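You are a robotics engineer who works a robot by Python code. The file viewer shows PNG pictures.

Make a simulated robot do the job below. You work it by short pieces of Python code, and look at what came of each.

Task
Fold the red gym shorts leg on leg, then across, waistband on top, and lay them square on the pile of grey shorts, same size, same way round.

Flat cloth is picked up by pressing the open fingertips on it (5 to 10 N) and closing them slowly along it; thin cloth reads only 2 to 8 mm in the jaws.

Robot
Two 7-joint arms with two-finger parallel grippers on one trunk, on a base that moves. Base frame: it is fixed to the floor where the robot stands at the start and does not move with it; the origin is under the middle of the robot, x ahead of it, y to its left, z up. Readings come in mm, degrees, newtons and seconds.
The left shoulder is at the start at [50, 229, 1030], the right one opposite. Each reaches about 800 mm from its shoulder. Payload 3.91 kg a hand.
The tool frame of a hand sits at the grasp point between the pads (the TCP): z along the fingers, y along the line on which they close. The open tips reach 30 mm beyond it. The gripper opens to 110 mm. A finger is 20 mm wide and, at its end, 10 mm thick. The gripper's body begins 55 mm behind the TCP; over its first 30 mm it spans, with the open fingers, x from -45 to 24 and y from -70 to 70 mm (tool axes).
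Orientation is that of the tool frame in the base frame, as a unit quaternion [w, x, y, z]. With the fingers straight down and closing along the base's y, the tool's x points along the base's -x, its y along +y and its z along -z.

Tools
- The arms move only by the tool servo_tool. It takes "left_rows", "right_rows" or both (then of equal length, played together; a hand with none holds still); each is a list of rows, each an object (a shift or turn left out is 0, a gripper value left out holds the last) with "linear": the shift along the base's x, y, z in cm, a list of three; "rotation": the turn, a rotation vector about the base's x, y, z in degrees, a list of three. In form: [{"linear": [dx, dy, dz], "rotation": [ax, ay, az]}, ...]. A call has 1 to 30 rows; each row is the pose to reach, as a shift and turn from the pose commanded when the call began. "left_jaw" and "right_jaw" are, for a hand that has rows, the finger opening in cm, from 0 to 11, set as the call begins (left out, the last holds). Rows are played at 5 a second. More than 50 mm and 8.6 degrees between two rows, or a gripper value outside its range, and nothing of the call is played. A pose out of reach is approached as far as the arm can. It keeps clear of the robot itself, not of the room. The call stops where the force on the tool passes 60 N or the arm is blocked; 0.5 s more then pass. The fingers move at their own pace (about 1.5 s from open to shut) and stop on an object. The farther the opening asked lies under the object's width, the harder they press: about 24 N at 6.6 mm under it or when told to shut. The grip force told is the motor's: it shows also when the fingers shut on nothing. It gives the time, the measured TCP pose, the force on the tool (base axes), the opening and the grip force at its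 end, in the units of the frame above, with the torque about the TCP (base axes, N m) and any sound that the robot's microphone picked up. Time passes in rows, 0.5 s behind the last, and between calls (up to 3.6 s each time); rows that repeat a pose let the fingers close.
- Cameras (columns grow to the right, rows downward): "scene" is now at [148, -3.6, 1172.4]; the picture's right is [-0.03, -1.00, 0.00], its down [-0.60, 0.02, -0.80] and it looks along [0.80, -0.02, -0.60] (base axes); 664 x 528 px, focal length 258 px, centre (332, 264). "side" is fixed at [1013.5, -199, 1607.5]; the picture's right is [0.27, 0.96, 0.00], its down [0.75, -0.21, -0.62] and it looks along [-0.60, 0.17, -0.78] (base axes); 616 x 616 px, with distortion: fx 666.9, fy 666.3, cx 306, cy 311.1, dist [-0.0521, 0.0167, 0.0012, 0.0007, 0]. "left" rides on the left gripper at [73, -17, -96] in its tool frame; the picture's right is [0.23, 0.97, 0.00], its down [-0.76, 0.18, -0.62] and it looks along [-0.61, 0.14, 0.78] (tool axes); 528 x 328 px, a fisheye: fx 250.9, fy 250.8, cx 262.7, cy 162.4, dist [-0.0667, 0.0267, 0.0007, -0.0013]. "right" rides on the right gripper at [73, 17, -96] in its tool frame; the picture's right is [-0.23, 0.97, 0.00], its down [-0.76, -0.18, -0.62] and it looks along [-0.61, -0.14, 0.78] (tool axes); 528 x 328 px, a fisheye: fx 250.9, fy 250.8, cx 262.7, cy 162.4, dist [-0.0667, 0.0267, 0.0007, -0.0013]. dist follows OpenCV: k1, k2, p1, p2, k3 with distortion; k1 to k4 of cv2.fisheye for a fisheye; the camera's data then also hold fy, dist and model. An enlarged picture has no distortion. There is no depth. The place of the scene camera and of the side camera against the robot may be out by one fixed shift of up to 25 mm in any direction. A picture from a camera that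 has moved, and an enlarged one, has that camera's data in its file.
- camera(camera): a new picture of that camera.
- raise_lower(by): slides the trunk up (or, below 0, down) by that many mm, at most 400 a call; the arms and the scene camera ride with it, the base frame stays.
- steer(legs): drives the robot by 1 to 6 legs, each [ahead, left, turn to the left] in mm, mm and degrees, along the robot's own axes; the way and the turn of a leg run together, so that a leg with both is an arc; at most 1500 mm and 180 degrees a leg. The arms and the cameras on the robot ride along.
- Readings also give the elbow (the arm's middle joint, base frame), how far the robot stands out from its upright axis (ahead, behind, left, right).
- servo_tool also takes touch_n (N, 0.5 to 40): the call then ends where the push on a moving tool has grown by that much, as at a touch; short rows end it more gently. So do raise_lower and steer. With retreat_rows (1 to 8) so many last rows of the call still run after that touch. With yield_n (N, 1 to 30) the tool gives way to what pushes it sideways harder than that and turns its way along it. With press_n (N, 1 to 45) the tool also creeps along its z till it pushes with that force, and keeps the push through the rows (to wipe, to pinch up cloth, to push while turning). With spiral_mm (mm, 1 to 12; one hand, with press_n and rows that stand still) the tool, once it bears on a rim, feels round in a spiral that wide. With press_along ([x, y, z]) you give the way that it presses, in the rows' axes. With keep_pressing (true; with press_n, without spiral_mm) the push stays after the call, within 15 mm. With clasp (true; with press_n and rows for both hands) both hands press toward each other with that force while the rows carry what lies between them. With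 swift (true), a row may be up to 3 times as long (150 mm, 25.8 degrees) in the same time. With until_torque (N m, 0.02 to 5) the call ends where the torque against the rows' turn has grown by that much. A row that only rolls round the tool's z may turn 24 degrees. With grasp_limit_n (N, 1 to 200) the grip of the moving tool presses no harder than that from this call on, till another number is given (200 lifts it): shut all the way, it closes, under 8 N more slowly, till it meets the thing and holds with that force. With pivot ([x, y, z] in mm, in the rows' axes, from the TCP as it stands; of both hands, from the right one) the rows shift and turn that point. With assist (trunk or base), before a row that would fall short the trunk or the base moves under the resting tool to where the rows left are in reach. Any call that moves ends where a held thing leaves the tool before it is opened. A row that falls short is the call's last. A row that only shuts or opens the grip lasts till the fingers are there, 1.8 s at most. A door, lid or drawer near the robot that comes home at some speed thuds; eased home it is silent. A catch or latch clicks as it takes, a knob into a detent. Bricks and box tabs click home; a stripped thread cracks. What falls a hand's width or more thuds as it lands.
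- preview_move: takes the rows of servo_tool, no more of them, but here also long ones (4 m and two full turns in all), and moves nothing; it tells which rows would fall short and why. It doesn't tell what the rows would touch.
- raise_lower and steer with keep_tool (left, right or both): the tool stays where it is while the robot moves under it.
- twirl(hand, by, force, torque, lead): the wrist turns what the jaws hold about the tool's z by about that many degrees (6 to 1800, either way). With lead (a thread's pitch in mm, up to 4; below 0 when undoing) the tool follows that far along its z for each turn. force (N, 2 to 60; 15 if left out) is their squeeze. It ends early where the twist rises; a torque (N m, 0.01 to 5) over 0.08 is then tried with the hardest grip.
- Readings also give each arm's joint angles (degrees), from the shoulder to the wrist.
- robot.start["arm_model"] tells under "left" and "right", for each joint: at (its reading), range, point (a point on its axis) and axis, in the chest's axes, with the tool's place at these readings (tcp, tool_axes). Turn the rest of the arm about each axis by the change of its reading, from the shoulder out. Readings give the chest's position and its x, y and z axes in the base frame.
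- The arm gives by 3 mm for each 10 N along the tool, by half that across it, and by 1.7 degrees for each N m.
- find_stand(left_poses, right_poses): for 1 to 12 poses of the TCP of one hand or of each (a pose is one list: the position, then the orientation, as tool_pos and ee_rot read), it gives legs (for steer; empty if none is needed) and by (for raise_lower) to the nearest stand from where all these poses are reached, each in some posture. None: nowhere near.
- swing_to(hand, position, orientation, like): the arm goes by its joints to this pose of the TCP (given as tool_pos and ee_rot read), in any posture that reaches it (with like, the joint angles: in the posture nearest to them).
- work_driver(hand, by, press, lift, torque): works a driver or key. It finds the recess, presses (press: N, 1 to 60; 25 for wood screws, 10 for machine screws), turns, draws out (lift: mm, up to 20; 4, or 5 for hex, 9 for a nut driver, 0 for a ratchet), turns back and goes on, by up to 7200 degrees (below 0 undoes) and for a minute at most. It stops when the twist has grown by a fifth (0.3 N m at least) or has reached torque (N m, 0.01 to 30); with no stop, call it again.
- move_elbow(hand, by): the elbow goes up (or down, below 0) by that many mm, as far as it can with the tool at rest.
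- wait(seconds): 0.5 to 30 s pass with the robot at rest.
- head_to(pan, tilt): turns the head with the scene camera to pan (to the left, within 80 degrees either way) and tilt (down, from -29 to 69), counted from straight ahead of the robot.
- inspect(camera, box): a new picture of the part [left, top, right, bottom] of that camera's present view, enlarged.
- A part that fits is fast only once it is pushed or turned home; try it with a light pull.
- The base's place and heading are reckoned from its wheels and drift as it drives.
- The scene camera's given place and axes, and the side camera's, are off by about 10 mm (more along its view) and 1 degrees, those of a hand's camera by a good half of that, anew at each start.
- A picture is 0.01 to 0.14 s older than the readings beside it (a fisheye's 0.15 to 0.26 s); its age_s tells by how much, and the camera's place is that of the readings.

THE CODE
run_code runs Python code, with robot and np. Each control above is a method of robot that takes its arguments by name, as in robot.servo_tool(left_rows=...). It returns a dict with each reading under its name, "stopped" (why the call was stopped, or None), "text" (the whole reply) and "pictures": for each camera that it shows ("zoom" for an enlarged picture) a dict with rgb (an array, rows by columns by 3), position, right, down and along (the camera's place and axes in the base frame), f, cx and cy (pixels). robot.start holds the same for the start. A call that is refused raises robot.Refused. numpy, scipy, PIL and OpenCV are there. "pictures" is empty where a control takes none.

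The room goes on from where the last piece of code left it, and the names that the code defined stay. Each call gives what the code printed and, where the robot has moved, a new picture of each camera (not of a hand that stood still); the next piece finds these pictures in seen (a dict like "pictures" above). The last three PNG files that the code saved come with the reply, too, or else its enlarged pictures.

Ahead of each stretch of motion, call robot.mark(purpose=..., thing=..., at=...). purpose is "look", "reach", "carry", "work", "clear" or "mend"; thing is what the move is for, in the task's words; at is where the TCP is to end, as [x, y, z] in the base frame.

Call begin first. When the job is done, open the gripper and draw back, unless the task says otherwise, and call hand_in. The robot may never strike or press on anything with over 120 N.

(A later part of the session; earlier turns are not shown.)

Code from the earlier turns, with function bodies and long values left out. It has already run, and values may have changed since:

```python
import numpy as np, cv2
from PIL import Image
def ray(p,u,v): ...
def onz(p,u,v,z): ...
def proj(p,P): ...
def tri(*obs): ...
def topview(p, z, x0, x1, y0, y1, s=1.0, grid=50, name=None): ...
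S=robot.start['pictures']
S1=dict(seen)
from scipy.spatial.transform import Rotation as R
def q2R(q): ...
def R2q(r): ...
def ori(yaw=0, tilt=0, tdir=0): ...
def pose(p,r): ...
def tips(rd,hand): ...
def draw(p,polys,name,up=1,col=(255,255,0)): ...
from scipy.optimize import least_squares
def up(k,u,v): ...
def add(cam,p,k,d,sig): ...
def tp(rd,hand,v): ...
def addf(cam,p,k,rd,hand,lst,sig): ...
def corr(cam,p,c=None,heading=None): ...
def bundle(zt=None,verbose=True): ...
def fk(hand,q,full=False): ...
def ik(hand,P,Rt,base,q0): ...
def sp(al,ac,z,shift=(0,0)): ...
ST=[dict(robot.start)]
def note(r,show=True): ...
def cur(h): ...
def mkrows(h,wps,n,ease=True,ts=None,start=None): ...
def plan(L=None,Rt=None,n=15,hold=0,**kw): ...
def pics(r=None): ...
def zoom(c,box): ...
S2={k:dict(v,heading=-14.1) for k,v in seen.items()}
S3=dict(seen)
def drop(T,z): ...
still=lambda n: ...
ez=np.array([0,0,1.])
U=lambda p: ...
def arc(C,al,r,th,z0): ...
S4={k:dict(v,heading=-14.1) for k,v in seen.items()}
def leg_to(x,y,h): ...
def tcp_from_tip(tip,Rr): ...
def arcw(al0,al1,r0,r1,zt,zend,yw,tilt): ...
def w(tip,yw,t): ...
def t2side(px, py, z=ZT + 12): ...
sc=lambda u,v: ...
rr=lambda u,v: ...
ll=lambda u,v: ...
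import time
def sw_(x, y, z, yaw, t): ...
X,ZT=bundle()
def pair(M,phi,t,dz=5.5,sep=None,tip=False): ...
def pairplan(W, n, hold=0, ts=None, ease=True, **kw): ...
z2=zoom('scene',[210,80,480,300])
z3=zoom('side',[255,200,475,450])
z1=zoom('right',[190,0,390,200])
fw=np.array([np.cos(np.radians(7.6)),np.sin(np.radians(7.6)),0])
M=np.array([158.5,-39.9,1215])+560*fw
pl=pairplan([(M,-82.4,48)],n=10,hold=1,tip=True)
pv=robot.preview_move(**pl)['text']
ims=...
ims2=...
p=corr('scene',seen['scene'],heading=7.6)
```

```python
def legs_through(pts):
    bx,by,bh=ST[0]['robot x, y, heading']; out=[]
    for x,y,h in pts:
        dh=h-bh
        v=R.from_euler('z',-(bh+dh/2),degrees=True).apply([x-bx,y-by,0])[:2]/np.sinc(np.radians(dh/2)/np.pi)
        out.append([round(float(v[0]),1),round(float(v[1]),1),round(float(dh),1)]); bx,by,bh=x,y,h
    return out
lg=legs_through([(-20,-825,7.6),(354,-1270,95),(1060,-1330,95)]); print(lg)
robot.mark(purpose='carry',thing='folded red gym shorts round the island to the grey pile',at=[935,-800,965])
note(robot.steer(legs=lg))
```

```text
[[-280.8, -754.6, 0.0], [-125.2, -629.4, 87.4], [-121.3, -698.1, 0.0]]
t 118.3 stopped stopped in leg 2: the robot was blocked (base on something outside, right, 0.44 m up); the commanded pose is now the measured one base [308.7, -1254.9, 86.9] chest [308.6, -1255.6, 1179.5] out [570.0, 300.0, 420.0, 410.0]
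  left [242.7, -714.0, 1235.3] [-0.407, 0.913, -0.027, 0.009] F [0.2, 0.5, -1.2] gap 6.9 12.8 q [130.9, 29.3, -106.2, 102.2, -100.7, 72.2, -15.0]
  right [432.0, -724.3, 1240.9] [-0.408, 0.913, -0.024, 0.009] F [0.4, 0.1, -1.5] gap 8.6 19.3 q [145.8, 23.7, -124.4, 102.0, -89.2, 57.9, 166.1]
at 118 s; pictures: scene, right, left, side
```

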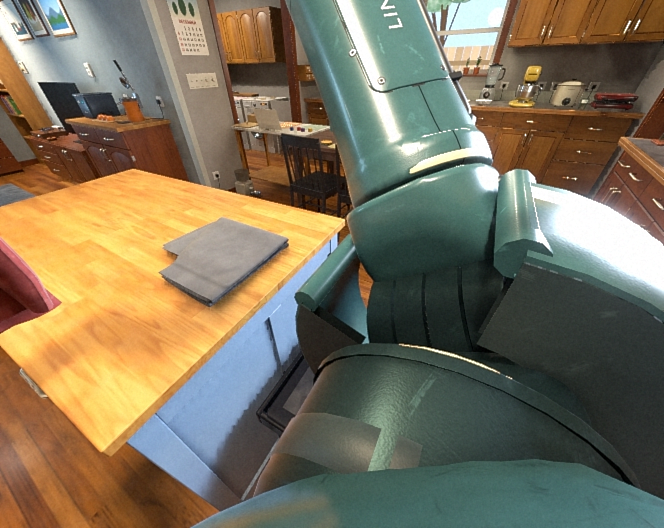

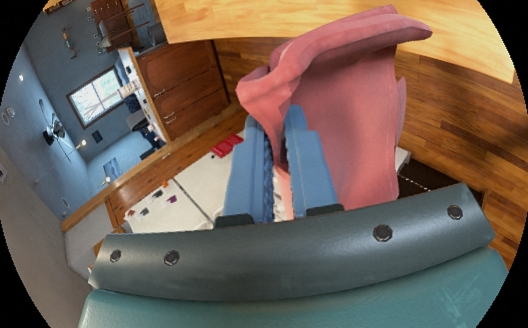

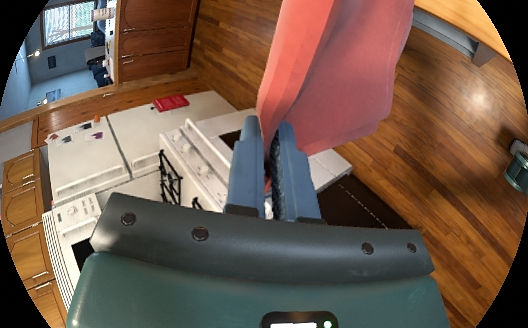

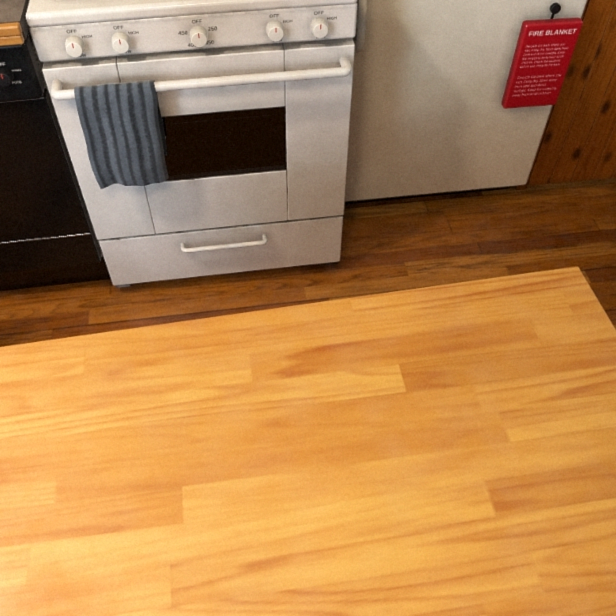

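```python
S5={k:dict(v,heading=86.9) for k,v in seen.items()}
z=zoom('scene',[220,280,400,480]); Image.fromarray(np.clip(255*(z['rgb']/255.)**0.6,0,255).astype(np.uint8)).resize((1328,1056),Image.BICUBIC).save('a.png')
Zp5=dict(robot.inspect(camera='scene',box=[140,190,360,320])['pictures']['zoom'],heading=86.9)
draw(corr('scene',Zp5),[[X[k]] for k in X],'b.png',up=2)
p=corr('scene',S5['scene'])
print('NR',onz(p,108,451,ZT).round(),'FR',onz(p,346,219,ZT).round(),'FL',onz(p,133,169,ZT).round())
for zz_ in (300,440,600): print(zz_,[onz(p,u,v,zz_).round() for u,v in [(257,417),(298,350),(282,433)]])
```

```text
NR [ 404. -855.  897.] FR [1142. -902.  897.] FL [1201.  274.  897.]
300 [array([ 667., -764.,  300.]), array([ 967., -758.,  300.]), array([ 661., -875.,  300.])]
440 [array([ 633., -822.,  440.]), array([ 891., -817.,  440.]), array([ 628., -918.,  440.])]
600 [array([ 594., -889.,  600.]), array([ 805., -885.,  600.]), array([ 590., -967.,  600.])]
at 120 s; pictures: a.png, b.png
```

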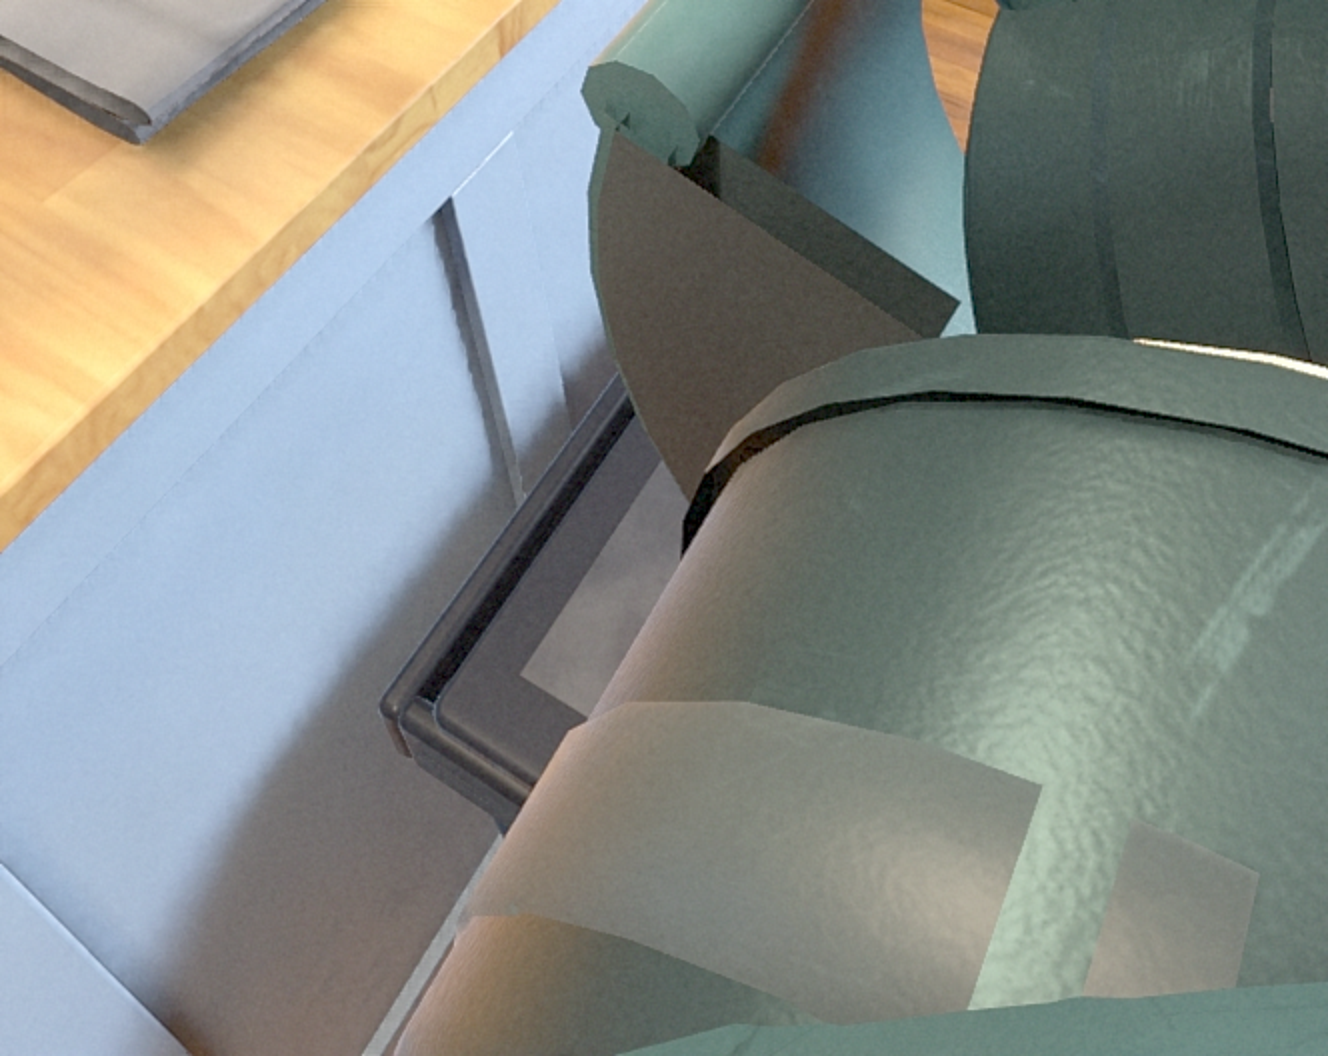

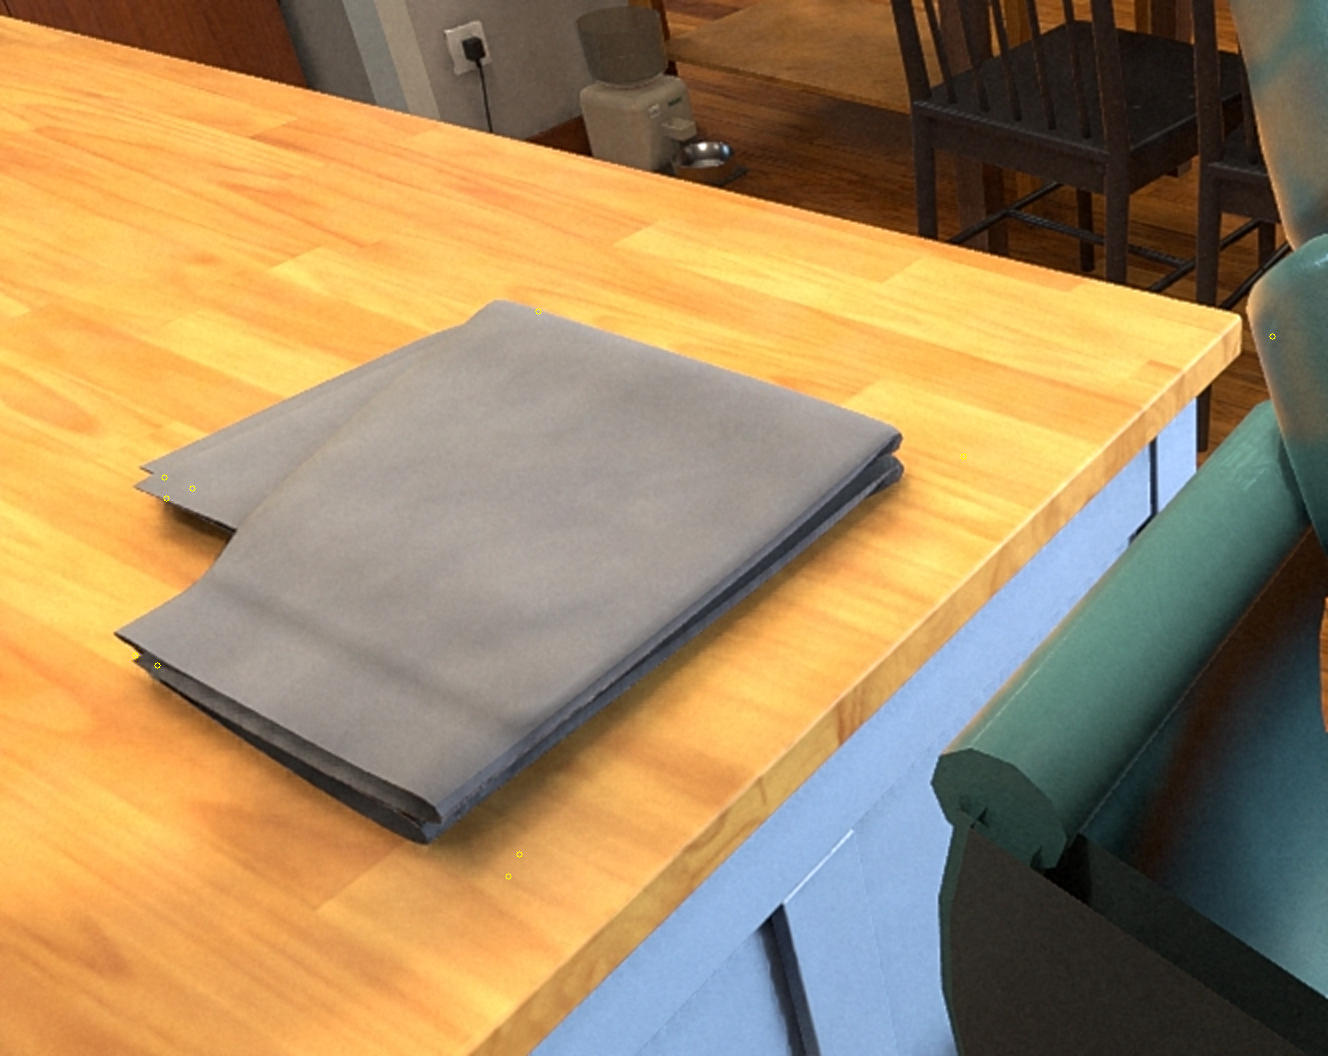

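```python
def show_stand(r):
    if r.get('legs') is None: return None
    bx,by,bh=ST[0]['robot x, y, heading']
    for a_,l_,t_ in r['legs']:
        v=R.from_euler('z',bh+t_/2,degrees=True).apply([a_,l_,0])[:2]*np.sinc(np.radians(t_/2)/np.pi); bx+=v[0]; by+=v[1]; bh+=t_
    return round(bx),round(by),round(bh),r['by']
for x in (800,900,1000,1100,1200,1300,1400,1500):
    for yc in (-1450,-1520):
        r=robot.find_stand(left_poses=[pose([x,yc+230,1100],ori(180))],right_poses=[pose([x,yc-230,1100],ori(180))])
        print(x,yc,show_stand(r))
for y in (-2000,-2100,-2200,-2300):
    r=robot.find_stand(left_poses=[pose([530,y,1100],ori(90))],right_poses=[pose([70,y,1100],ori(90))]); print('back',y,show_stand(r))
```

```text
800 -1450 (596, -1496, 87, 0.0)
800 -1520 (596, -1496, 87, 0.0)
900 -1450 (896, -1512, 87, 100.0)
900 -1520 (742, -1579, 87, 0.0)
1000 -1450 (896, -1512, 87, 0.0)
1000 -1520 (817, -1583, 87, 0.0)
1100 -1450 (971, -1516, 87, 0.0)
1100 -1520 (896, -1512, 87, 0.0)
1200 -1450 (1045, -1520, 87, 0.0)
1200 -1520 (1045, -1520, 87, 0.0)
1300 -1450 (1124, -1449, 87, 0.0)
1300 -1520 (1120, -1524, 87, 0.0)
1400 -1450 (1199, -1453, 87, 0.0)
1400 -1520 (1195, -1528, 87, 0.0)
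1500 -1450 (1349, -1461, 87, 0.0)
1500 -1520 (1345, -1536, 87, 0.0)
back -2000 None
back -2100 None
back -2200 None
back -2300 None
at 120 s; pictures: scene, side
```

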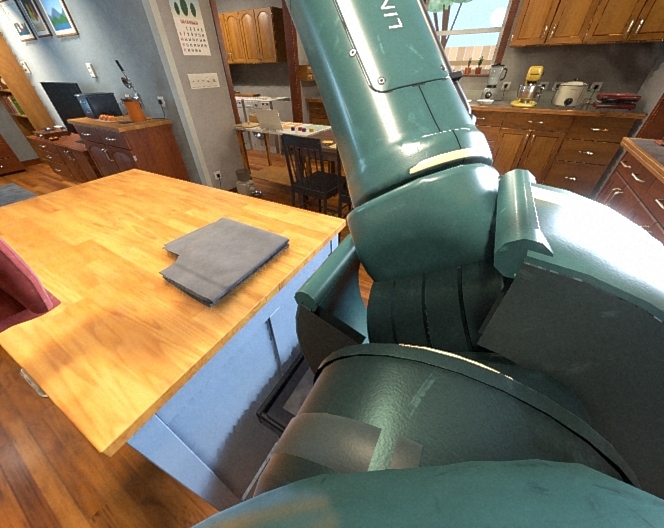

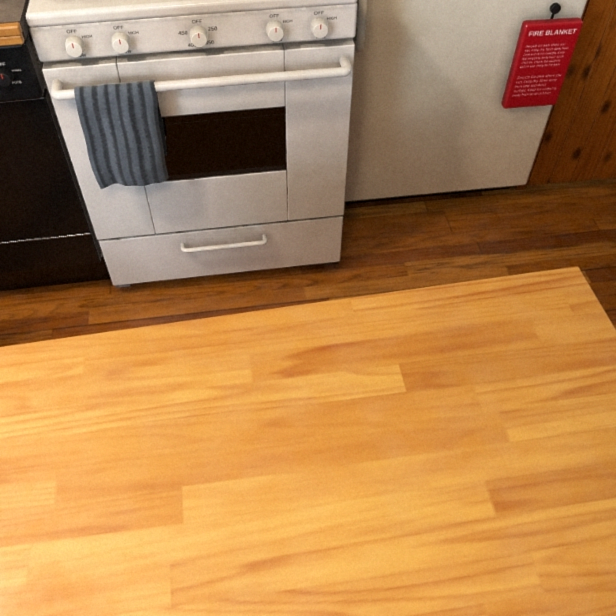

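```python
bx,by,bh=ST[0]['robot x, y, heading']; Rb=R.from_euler('z',bh,degrees=True)
def probe(a_,l_,rad=545):
    B=np.array([bx,by,0])+Rb.apply([a_,l_,0])
    out=[]
    for s in (1,-1):
        ps=[]
        for ang in (-15,45,100,135):
            v=np.array([50+rad*np.cos(np.radians(ang)),s*(229+rad*np.sin(np.radians(ang))),1000.])
            ps.append(pose(B+Rb.apply(v),ori(bh+180+s*ang*0.6)))
        out.append(ps)
    r=robot.find_stand(left_poses=out[0],right_poses=out[1])
    return B[:2].round(),r.get('legs'),r.get('by')
for a_,l_ in [(0,0),(-150,0),(-300,0),(-375,0),(-450,0),(-300,-450),(-225,-450)]:
    print(a_,l_,probe(a_,l_))
```

```text
0 0 (array([  309., -1255.]), [], 0.0)
-150 0 (array([  301., -1405.]), [[-150.0, 0.0, 0.0]], 0.0)
-300 0 (array([  292., -1554.]), [[-300.0, 0.0, 0.0]], 0.0)
-375 0 (array([  288., -1629.]), None, None)
-450 0 (array([  284., -1704.]), None, None)
-300 -450 (array([  742., -1579.]), [[-300.0, -450.0, 0.0]], 0.0)
-225 -450 (array([  746., -1504.]), None, None)
at 120 s; pictures: scene, side
```

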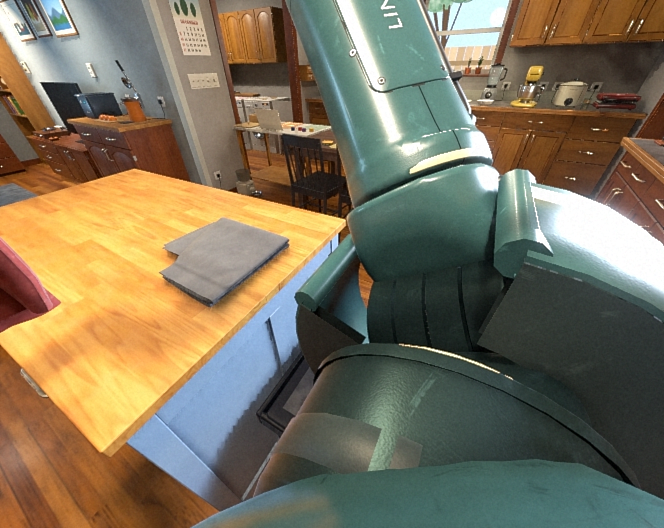

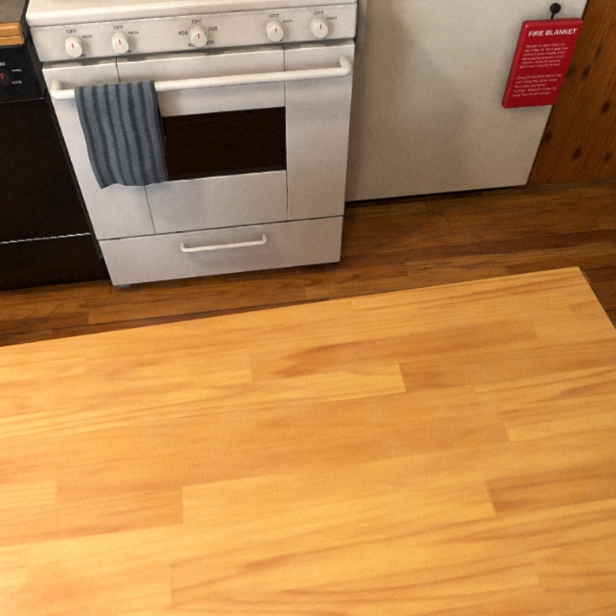

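```python
t0=time.time()
ls=list(range(0,-1276,-75))
print('      ',' '.join('%5d'%l for l in ls))
for a_ in (300,225,150,75,0,-75,-150,-225,-300,-375):
    row=[]
    for l_ in ls:
        if a_>0 and l_>-900: row.append('     '); continue
        B,lg,by_=probe(a_,l_)
        ok=lg is not None and (lg==[[a_,l_,0.0]] or (lg==[] and a_==0 and l_==0))
        row.append('    o' if ok else ('    #' if lg is None else '    ?'))
    print('%6d'%a_,' '.join(row))
    if time.time()-t0>200: break
print(time.time()-t0)
```

```text
0   -75  -150  -225  -300  -375  -450  -525  -600  -675  -750  -825  -900  -975 -1050 -1125 -1200 -1275
   300                                                                             #     #     #     o     o     #
   225                                                                             #     #     o     o     o     #
   150                                                                             #     o     o     o     o     #
    75                                                                             #     o     o     o     o     #
     0     o     #     #     #     #     #     #     #     #     #     #     #     #     o     o     o     o     #
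   -75     o     #     #     #     #     #     #     #     #     #     #     #     o     o     o     o     o     #
  -150     o     o     #     #     #     #     #     #     #     #     #     o     o     o     o     o     o     #
  -225     o     o     o     o     o     #     #     #     o     o     o     o     o     o     o     o     o     #
  -300     o     o     o     o     o     o     o     o     o     o     o     o     o     o     o     o     o     #
  -375     #     #     #     #     #     #     #     #     o     o     o     o     o     o     o     o     #     #
21.84605836868286
at 120 s; pictures: scene, side
```

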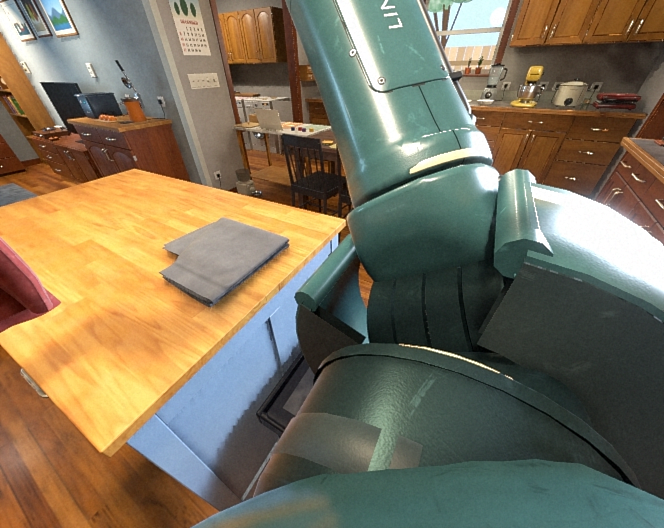

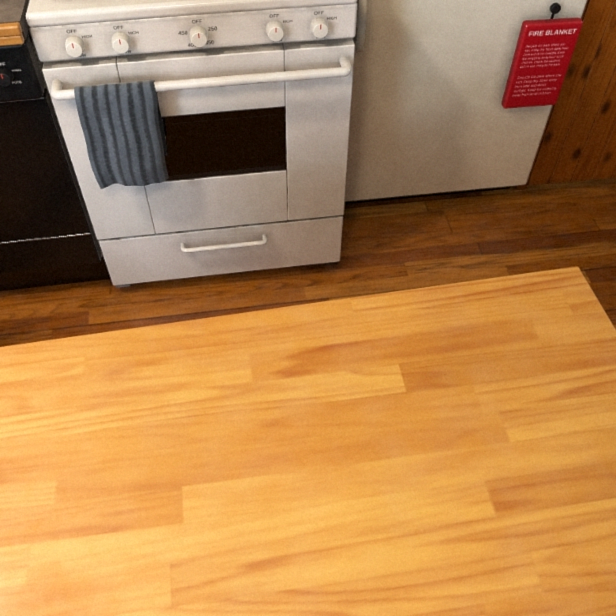

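```python
def rel(a_,l_,dh):
    B=np.array([bx,by,0])+Rb.apply([a_,l_,0]); return (B[0],B[1],bh+dh)
lg=legs_through([rel(-270,-50,0),rel(-305,-250,0),rel(-308,-770,0),rel(0,-1170,50)]); print(lg)
robot.mark(purpose='carry',thing='folded red gym shorts past the bin to the grey pile',at=[935,-800,965])
note(robot.steer(legs=lg))
note(robot.head_to(pan=-25,tilt=45),False)
```

```text
[[-270.0, -50.0, 0.0], [-35.0, -200.0, 0.0], [-3.0, -520.0, 0.0], [113.7, -508.7, 50.0]]
t 133.5 stopped None base [1468.3, -1304.5, 138.6] chest [1469.9, -1306.6, 1179.2] out [570.0, 300.0, 430.0, 410.0]
  left [1004.3, -1021.2, 1235.0] [-0.37, 0.834, 0.373, -0.169] F [0.0, 0.4, -1.4] gap 6.9 12.8 q [130.9, 29.3, -106.2, 102.2, -100.7, 72.2, -15.0]
  right [1130.5, -879.5, 1240.8] [-0.371, 0.833, 0.375, -0.169] F [0.1, -0.4, -1.7] gap 8.6 19.0 q [145.8, 23.7, -124.4, 102.0, -89.2, 57.9, 166.1]
at 135 s; pictures: scene, right, left, side
```

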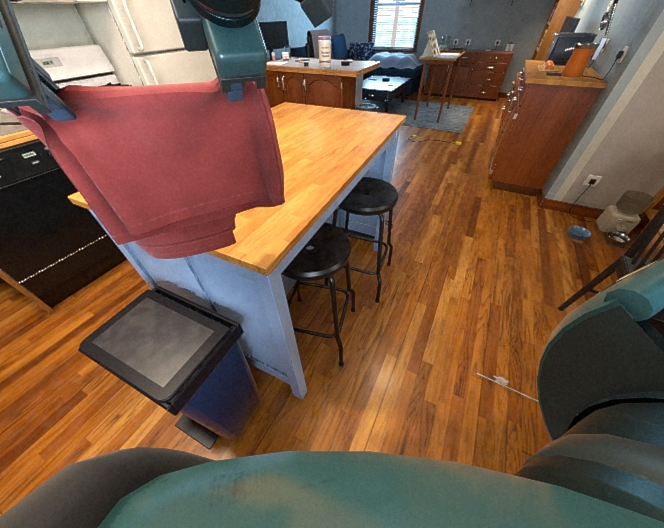

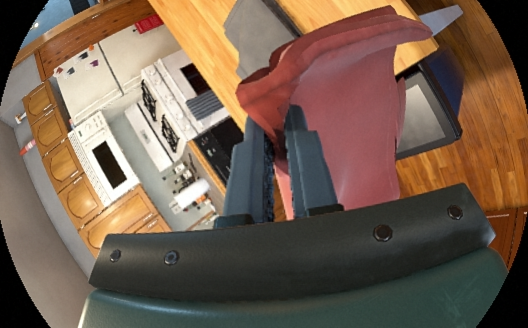

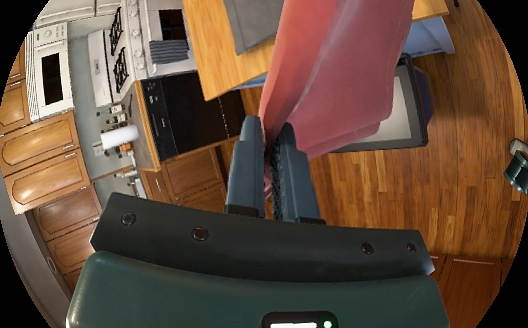

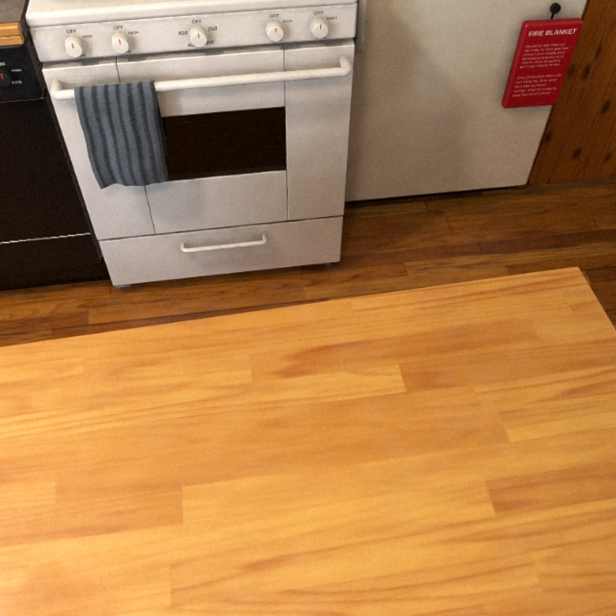

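```python
S6={k:dict(v,heading=138.6) for k,v in seen.items()}; st6=dict(ST[0])
z=zoom('scene',[230,160,430,410]); Image.fromarray(z['rgb']).resize((1328,1056),Image.BICUBIC).save('a.png')
p=corr('scene',S6['scene'])
print('FR',onz(p,267,269,ZT).round(),'FL',onz(p,406,116,ZT).round(),'NR',onz(p,68,197,ZT).round(),'NL',onz(p,285,102,ZT).round())
print('feet',[onz(p,u,v,0).round() for u,v in [(341,365),(353,311),(378,301),(389,265),(301,398)]])
print('obj',[onz(p,u,v,0).round() for u,v in [(477,374),(540,402),(560,308)]])
bx,by,bh=ST[0]['robot x, y, heading']; Rb=R.from_euler('z',bh,degrees=True)
res=[]
for a_ in range(0,601,75):
    for l_ in range(0,-751,-75):
        B=np.array([bx,by,0])+Rb.apply([a_,l_,0])
        if not(1370<B[0]<1750 and -1320<B[1]<-550): continue
        B,lg,by_=probe(a_,l_)
        ok=lg is not None and (lg==[[a_,l_,0.0]] or (lg==[] and a_==0 and l_==0))
        res.append((B[0],B[1],ok))
im=topview(p,0,900,2000,-1500,-200,s=0.7,grid=100)
for x,y,ok in res: cv2.circle(im,(int((-200-y)*.7),int((2000-x)*.7)),5,(0,255,0) if ok else (255,0,0),-1)
Image.fromarray(im).save('b.png')
print(sorted([(int(y),int(x),ok) for x,y,ok in res]))
```

```text
FR [1133. -883.  897.] FL [1182.  317.  897.] NR [ 410. -859.  897.] NL [458. 334. 897.]
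feet [array([1224., -644.,    0.]), array([1167., -309.,    0.]), array([1285., -179.,    0.]), array([1269.,  156.,    0.]), array([1110., -863.,    0.])]
obj [array([1860., -423.,    0.]), array([2129., -448.,    0.]), array([2306.,  194.,    0.])]
[(-1304, 1468, True), (-1255, 1412, True), (-1248, 1518, True), (-1198, 1462, True), (-1192, 1567, True), (-1149, 1405, True), (-1142, 1511, True), (-1136, 1617, True), (-1093, 1455, True), (-1086, 1561, True), (-1079, 1667, True), (-1043, 1399, True), (-1036, 1505, True), (-1030, 1610, True), (-1023, 1716, True), (-987, 1448, True), (-980, 1554, True), (-973, 1660, True), (-937, 1392, False), (-930, 1498, True), (-924, 1604, True), (-917, 1710, True), (-881, 1442, True), (-874, 1548, True), (-868, 1653, True), (-831, 1385, False), (-825, 1491, True), (-818, 1597, True), (-811, 1703, True), (-775, 1435, False), (-768, 1541, True), (-762, 1647, True), (-725, 1379, False), (-719, 1485, False), (-712, 1590, True), (-705, 1696, True), (-669, 1428, False), (-662, 1534, True), (-656, 1640, True), (-649, 1746, False), (-620, 1372, False), (-613, 1478, False), (-606, 1584, True), (-600, 1690, False), (-563, 1422, False), (-557, 1528, True)]
at 135 s; pictures: scene, side, a.png, b.png
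```

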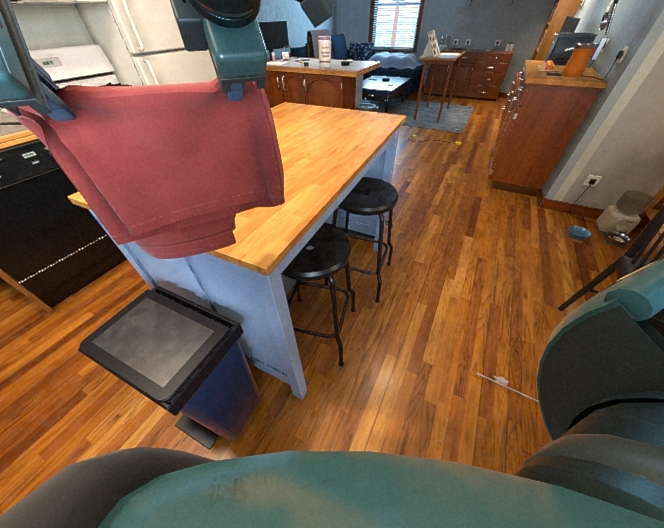

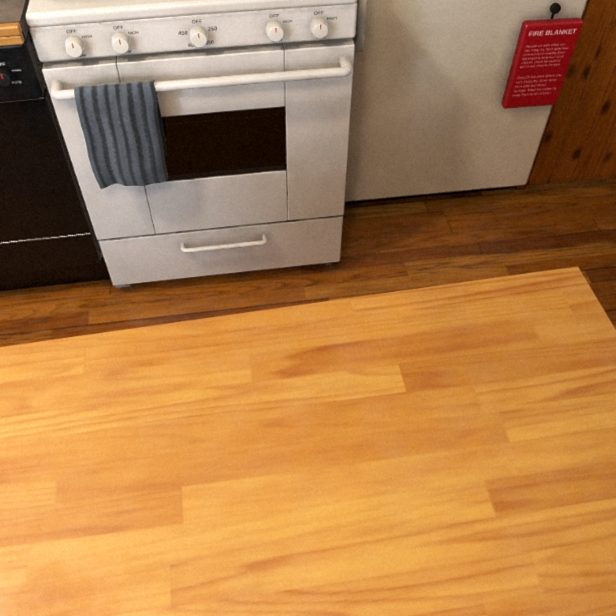

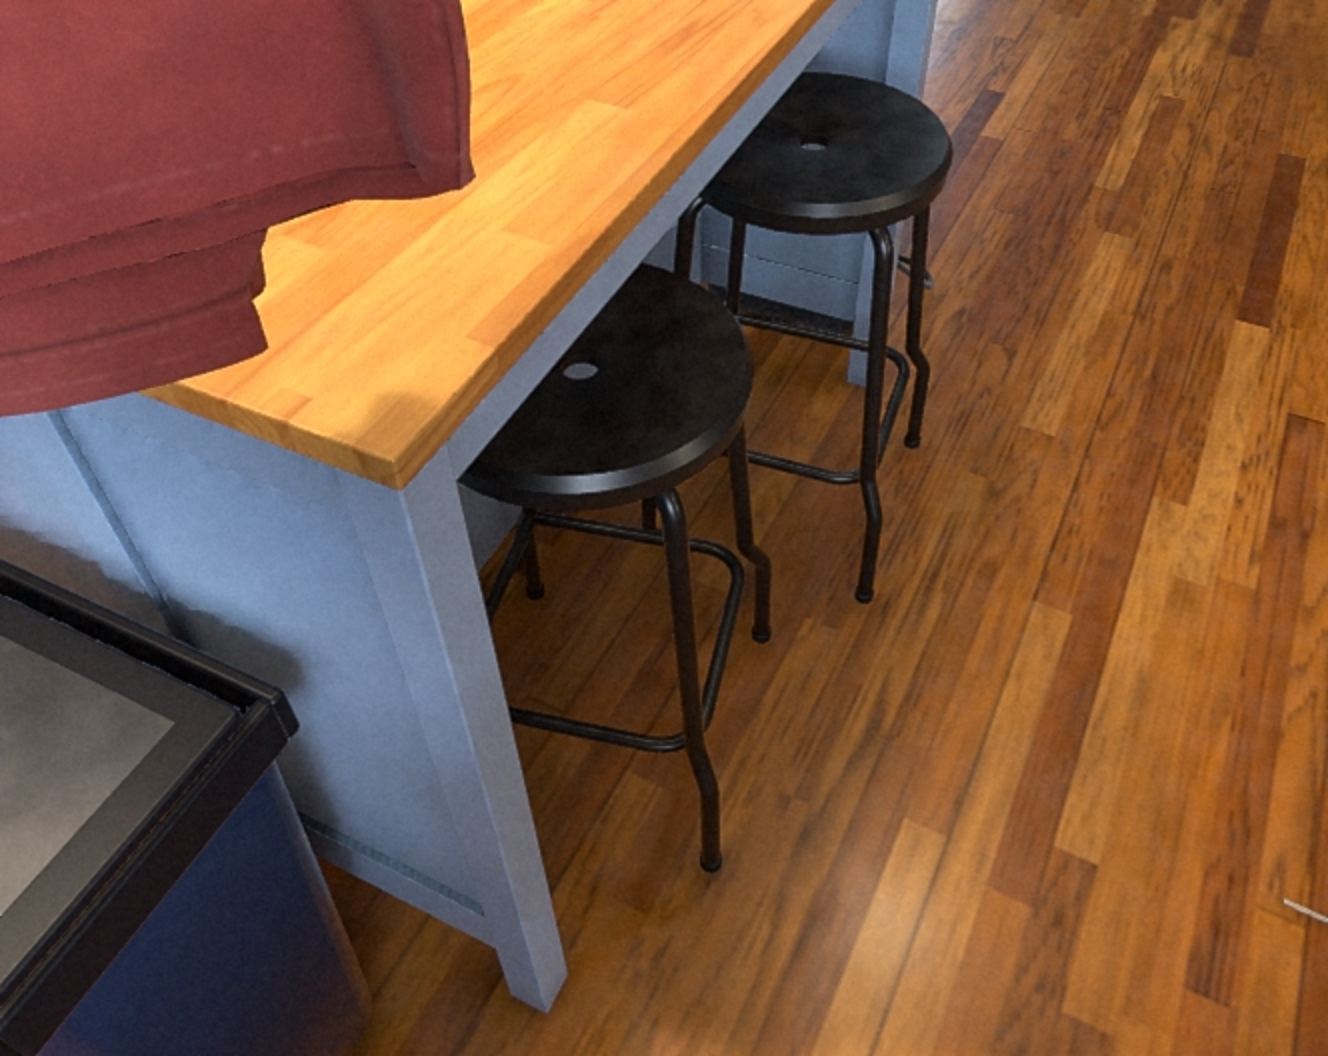

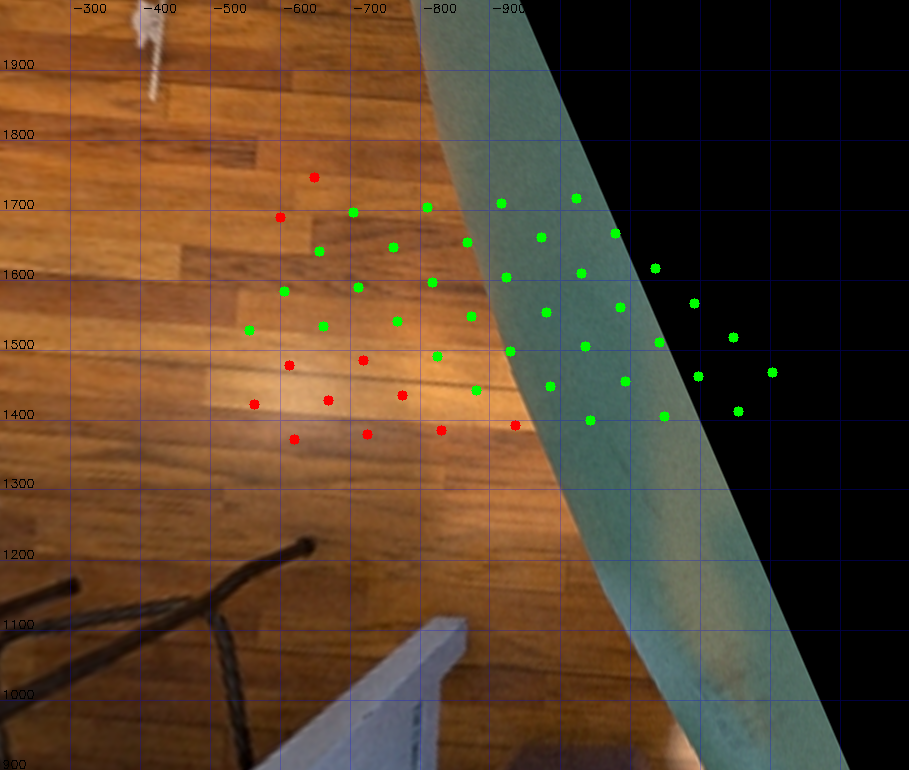

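```python
def planar_fit(obs,verbose=True):
    # obs: list of (corrected pic,u,v,point in the first frame); gives T: first frame -> that picture's frame
    def f(x):
        Rz=R.from_euler('z',x[2],degrees=True); c=np.array([900,-700,0.])
        return np.concatenate([(proj(p,Rz.apply(P-c)+c+[x[0],x[1],0])[0]-[u,v])/p['f']*500 for p,u,v,P in obs])
    so=least_squares(f,[0,0,0.]); x=so.x
    if verbose: print('fit',x.round(2),so.fun.round(1))
    return x
def fwdT(x,P): c=np.array([900,-700,0.]); return R.from_euler('z',x[2],degrees=True).apply(np.array(P,float)-c)+c+[x[0],x[1],0]
def back_pic(x,p):
    c=np.array([900,-700,0.]); Ri=R.from_euler('z',-x[2],degrees=True); q=dict(p)
    q['position']=Ri.apply(p['position']-c-[x[0],x[1],0])+c
    for k in('right','down','along'): q[k]=Ri.apply(p[k])
    q['heading']=p.get('heading',0)-x[2]; return q
p5=corr('scene',S5['scene']); pz5=corr('scene',Zp5)
T5=planar_fit([(p5,108,451,X['NR']),(pz5,*up(2,1241,316),X['FR']),(p5,133,169,X['FL'])])
Zp5b=back_pic(T5,Zp5); S5b=back_pic(T5,S5['scene'])
add('scene',Zp5b,2,dict(pWL=(115,634),pWR=(440,815),pFL=(497,300),pFR=(900,432),pH1=(133,487),pH2=(139,468),pWR2=(428,838),FR=(1241,316)),4)
add('scene',S5b,1,dict(NR=(108,451),FL=(133,169)),1.0)
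X,ZT=bundle()
topview(corr('scene',Zp5b),X['pFL'][2],560,1160,-950,-450,s=1.8,name='t3.png')
p6=corr('scene',S6['scene'])
T6=planar_fit([(p6,267,269,X['FR']),(p6,406,116,X['FL']),(p6,68,197,X['NR']),(p6,285,102,X['NL'])])
for k in('pFL','pFR','pWL','pWR','FR'): print(k,fwdT(T6,X[k]).round(1))
```

```text
fit [12.35 14.91  1.1 ] [-0.6 -0.4  3.  -0.1 -2.4 -4.1]
scene [  2.74   2.38  -1.5    0.17  -0.27   0.73  -2.94 -11.6  -11.02]
side [  1.37   0.36   8.47   0.4   -0.09   0.1   -3.14   7.58 -11.19]
left [-1.76 -1.8  -6.51 -0.08 -0.3   0.77  0.   -0.    0.  ]
right [-5.56  0.98  7.14 -0.54 -0.48 -0.7   0.   -0.    0.  ]
FL [1228.5  293.2  897.1]
FR [1123.8 -919.4  897.2]
NL [494.3 355.9 897.2]
NR [ 389.9 -857.2  897.1]
cr [ 789.1 -119.6  903.8]
h1a [472.9 -36.1 803.9]
h1b [482.   87.  804.6]
h2a [ 438.5 -462.   803.7]
h2b [ 427.6 -590.5  803. ]
hif [ 778.4 -309.8  905.4]
hin [ 710.5 -294.4  902.6]
ho [ 439.6 -228.   908.6]
notch [511.9 -51.7 903.6]
pFL [ 941.4 -563.2  924.5]
pFR [ 905.2 -833.6  929.1]
pH1 [ 747.3 -528.   918.8]
pH2 [ 762.5 -510.8  915.3]
pH3 [ 774.4 -503.2  900.7]
pWL [ 668.4 -618.1  921.1]
pWL2 [ 676.3 -606.1  905.9]
pWR [ 644.4 -808.9  922.2]
pWR2 [ 644.6 -797.   906. ]
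sw [842.9 100.9 903.1]
wn [669.1 205.6 909. ]
table z 897.1491999713112 cost 28.13783397182635 260 max 2.709218699879898
fit [-1.53 26.39  2.72] [ 0.5  0.1  0.6 -1.8 -1.3 -1.   0.5 -1.6]
pFL [ 933.3 -535.   924.5]
pFR [ 910.  -806.9  929.1]
pWL [ 663.2 -602.8  921.1]
pWR [ 648.4 -794.6  922.2]
FR [1132.4 -882.2  897.2]
at 135 s; pictures: t3.png
```

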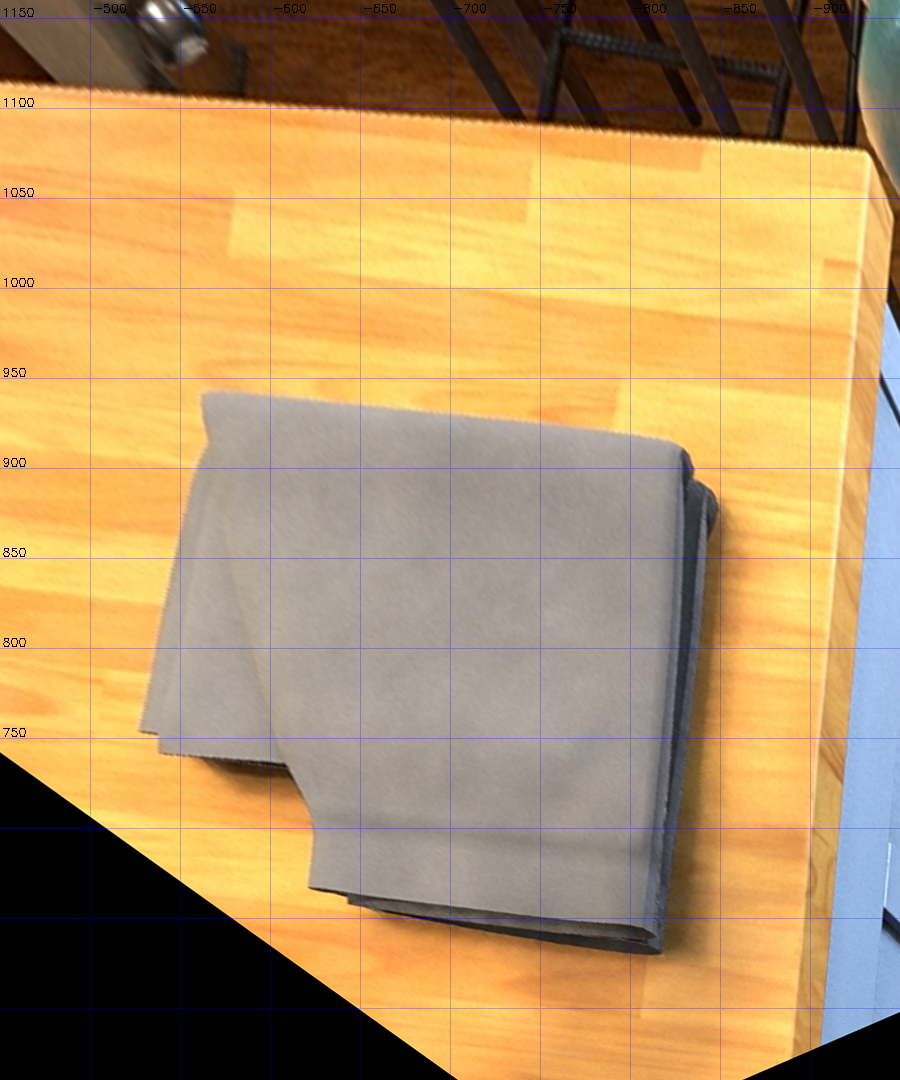

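```python
phiP=87.0
nP=np.array([np.cos(np.radians(phiP-90)),np.sin(np.radians(phiP-90)),0]); eP=np.array([-nP[1],nP[0],0])
FM=np.array([924,-668,0.])
path=[(-200,1215,55),(-250,1165,65),(-190,1090,62),(-110,1010,58),(-30,950,55)]
for base in [(1448,-890,167,1180),(1448,-890,171,1180)]:
    print(base)
    q={h:np.array(ST[0][h+'_joint angles']) for h in('left','right')}
    for s,z_,t in path:
        pr=pair(FM+s*nP+z_*ez,phiP,t,tip=True)
        for h,(P_,R_) in zip(('left','right'),pr):
            q[h],e,el=ik(h,P_,R_,base,q[h]); print(' ',s,h,P_.round(),q[h].round(),round(e,1),el.round())
```

```text
(1448, -890, 167, 1180)
  -200 left [ 744. -754. 1232.] [ 115.   -4. -110.   41. -105.   64.  -28.] 0.0 [1082. -997. 1302.]
  -200 right [ 754. -564. 1238.] [ 117.   18. -115.   48.  -80.   43.  114.] 0.0 [1203. -519. 1308.]
  -250 left [ 697. -751. 1178.] [ 106.   -7. -117.   35. -116.   51.  -19.] 0.0 [1072. -981. 1258.]
  -250 right [ 706. -561. 1183.] [ 108.   14. -119.   41.  -88.   26.  121.] 0.0 [1177. -535. 1264.]
  -190 left [ 756. -754. 1104.] [ 108.    0. -120.   62. -126.   58.    2.] 0.0 [ 1061. -1020.  1266.]
  -190 right [ 766. -565. 1110.] [ 106.   27. -116.   69. -122.   30.  152.] 0.0 [1211. -471. 1251.]
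  -110 left [ 835. -758. 1026.] [ 106.    3. -122.   81. -131.   67.   18.] 0.0 [ 1055. -1032.  1256.]
  -110 right [ 845. -569. 1031.] [ 100.   39. -114.   91. -142.   38.  167.] 0.0 [1249. -423. 1218.]
  -30 left [ 914. -763.  967.] [ 103.    1. -124.   94. -135.   75.   31.] 0.0 [ 1053. -1024.  1238.]
  -30 right [ 924. -573.  973.] [  87.   50. -105.  108. -154.   48.  169.] 0.0 [1294. -388. 1165.]
(1448, -890, 171, 1180)
  -200 left [ 744. -754. 1232.] [ 112.  -13. -108.   29. -102.   62.  -35.] 0.1 [1103. -977. 1287.]
  -200 right [ 754. -564. 1238.] [ 120.   25. -119.   56.  -83.   43.  119.] 0.0 [1201. -504. 1318.]
  -250 left [ 697. -751. 1178.] [ 102.  -19. -115.   16. -111.   47.  -31.] 0.0 [1101. -949. 1231.]
  -250 right [ 706. -561. 1183.] [ 112.   21. -123.   51.  -95.   25.  131.] 0.0 [1174. -518. 1279.]
  -190 left [ 756. -754. 1104.] [ 107.   -6. -120.   55. -123.   56.   -1.] 0.0 [ 1078. -1013.  1258.]
  -190 right [ 766. -565. 1110.] [ 109.   34. -119.   75. -126.   31.  157.] 0.0 [1206. -461. 1258.]
  -110 left [ 835. -758. 1026.] [ 105.   -3. -122.   76. -130.   64.   16.] 0.0 [ 1071. -1030.  1252.]
  -110 right [ 845. -569. 1031.] [ 102.   45. -116.   96. -144.   40.  169.] 0.0 [1243. -415. 1221.]
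  -30 left [ 914. -763.  967.] [ 103.   -4. -123.   90. -134.   73.   29.] 0.0 [ 1069. -1025.  1237.]
  -30 right [ 924. -573.  973.] [  86.   57. -103.  112. -155.   49.  169.] 0.0 [1290. -382. 1161.]
at 135 s; pictures: none, as the robot has not moved
```

```python
lg=legs_through([(1452,-893,165)]); print(lg)
robot.mark(purpose='carry',thing='folded red gym shorts to the grey pile',at=[914,-763,967])
note(robot.steer(legs=lg))
note(robot.head_to(pan=-5,tilt=38),False)
```

```text
[[210.6, -357.9, 26.4]]
t 138.8 stopped None base [1458.6, -890.3, 165.6] chest [1459.5, -888.3, 1179.2] out [570.0, 300.0, 430.0, 410.0]
  left [915.2, -846.1, 1235.3] [-0.321, 0.723, 0.558, -0.251] F [-0.5, 0.4, -1.4] gap 6.9 12.5 q [130.9, 29.3, -106.2, 102.1, -100.7, 72.2, -15.0]
  right [963.2, -662.6, 1241.0] [-0.321, 0.721, 0.56, -0.252] F [0.1, -0.7, -1.9] gap 8.4 19.2 q [145.7, 23.7, -124.4, 102.0, -89.2, 57.9, 166.1]
at 140 s; pictures: scene, right, left, side
```

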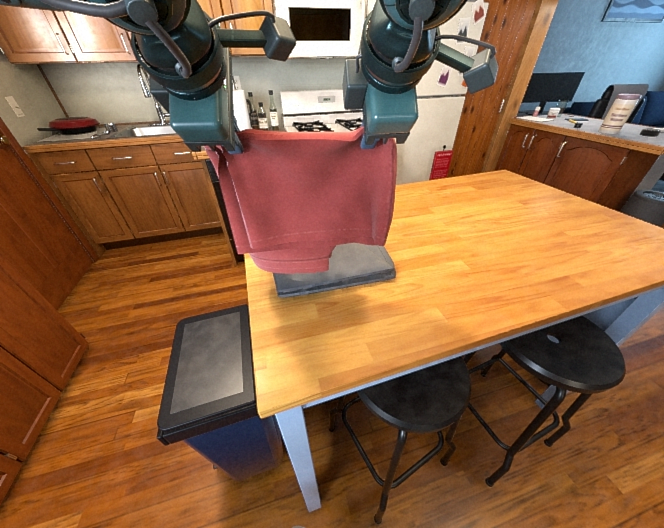

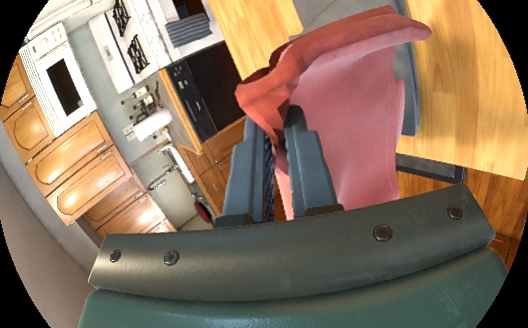

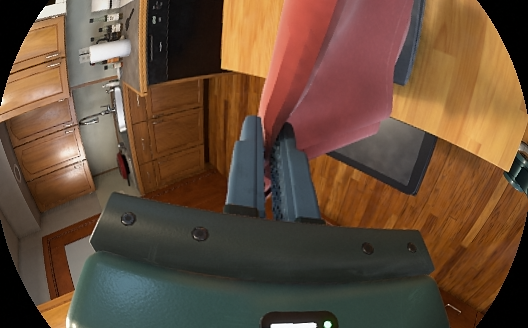

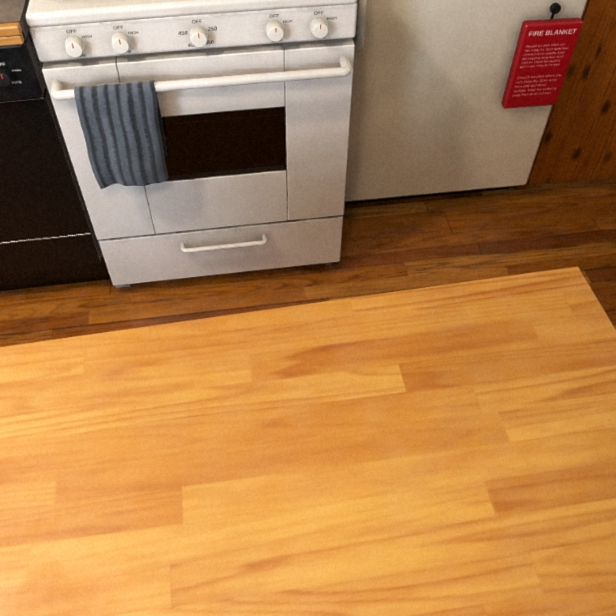

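```python
S7={k:dict(v,heading=165.6) for k,v in seen.items()}; st7=dict(ST[0])
p7=corr('scene',S7['scene'])
z=zoom('scene',[190,110,440,320]); Z7=z
T7=planar_fit([(p7,258,415,X['FR']),(p7,503,170,X['NL'])])
draw(z,[[fwdT(T7,X[k])] for k in X if k[0]=='p' or k in('NR',)]+tips(ST[0],'left')+tips(ST[0],'right'),'a.png',up=2)
for h in('left','right'):
    draw(corr(h,S7[h]),[[fwdT(T7,X[k])] for k in X if k[0]=='p' or k in('NR','FR')],h+'.png',up=2)
for k in('pFL','pFR','pWL','pWR','FR','NR'): print(k,fwdT(T7,X[k]).round(1))
```

```text
fit [-3.14 21.74  3.63] [-0.   0.   0.1 -0.6]
pFL [ 929.5 -539.1  924.5]
pFR [ 910.5 -811.3  929.1]
pWL [ 660.5 -611.2  921.1]
pWR [ 648.7 -803.2  922.2]
FR [1134.1 -883.1  897.2]
NR [ 397.8 -867.4  897.1]
at 140 s; pictures: a.png, left.png, right.png
```

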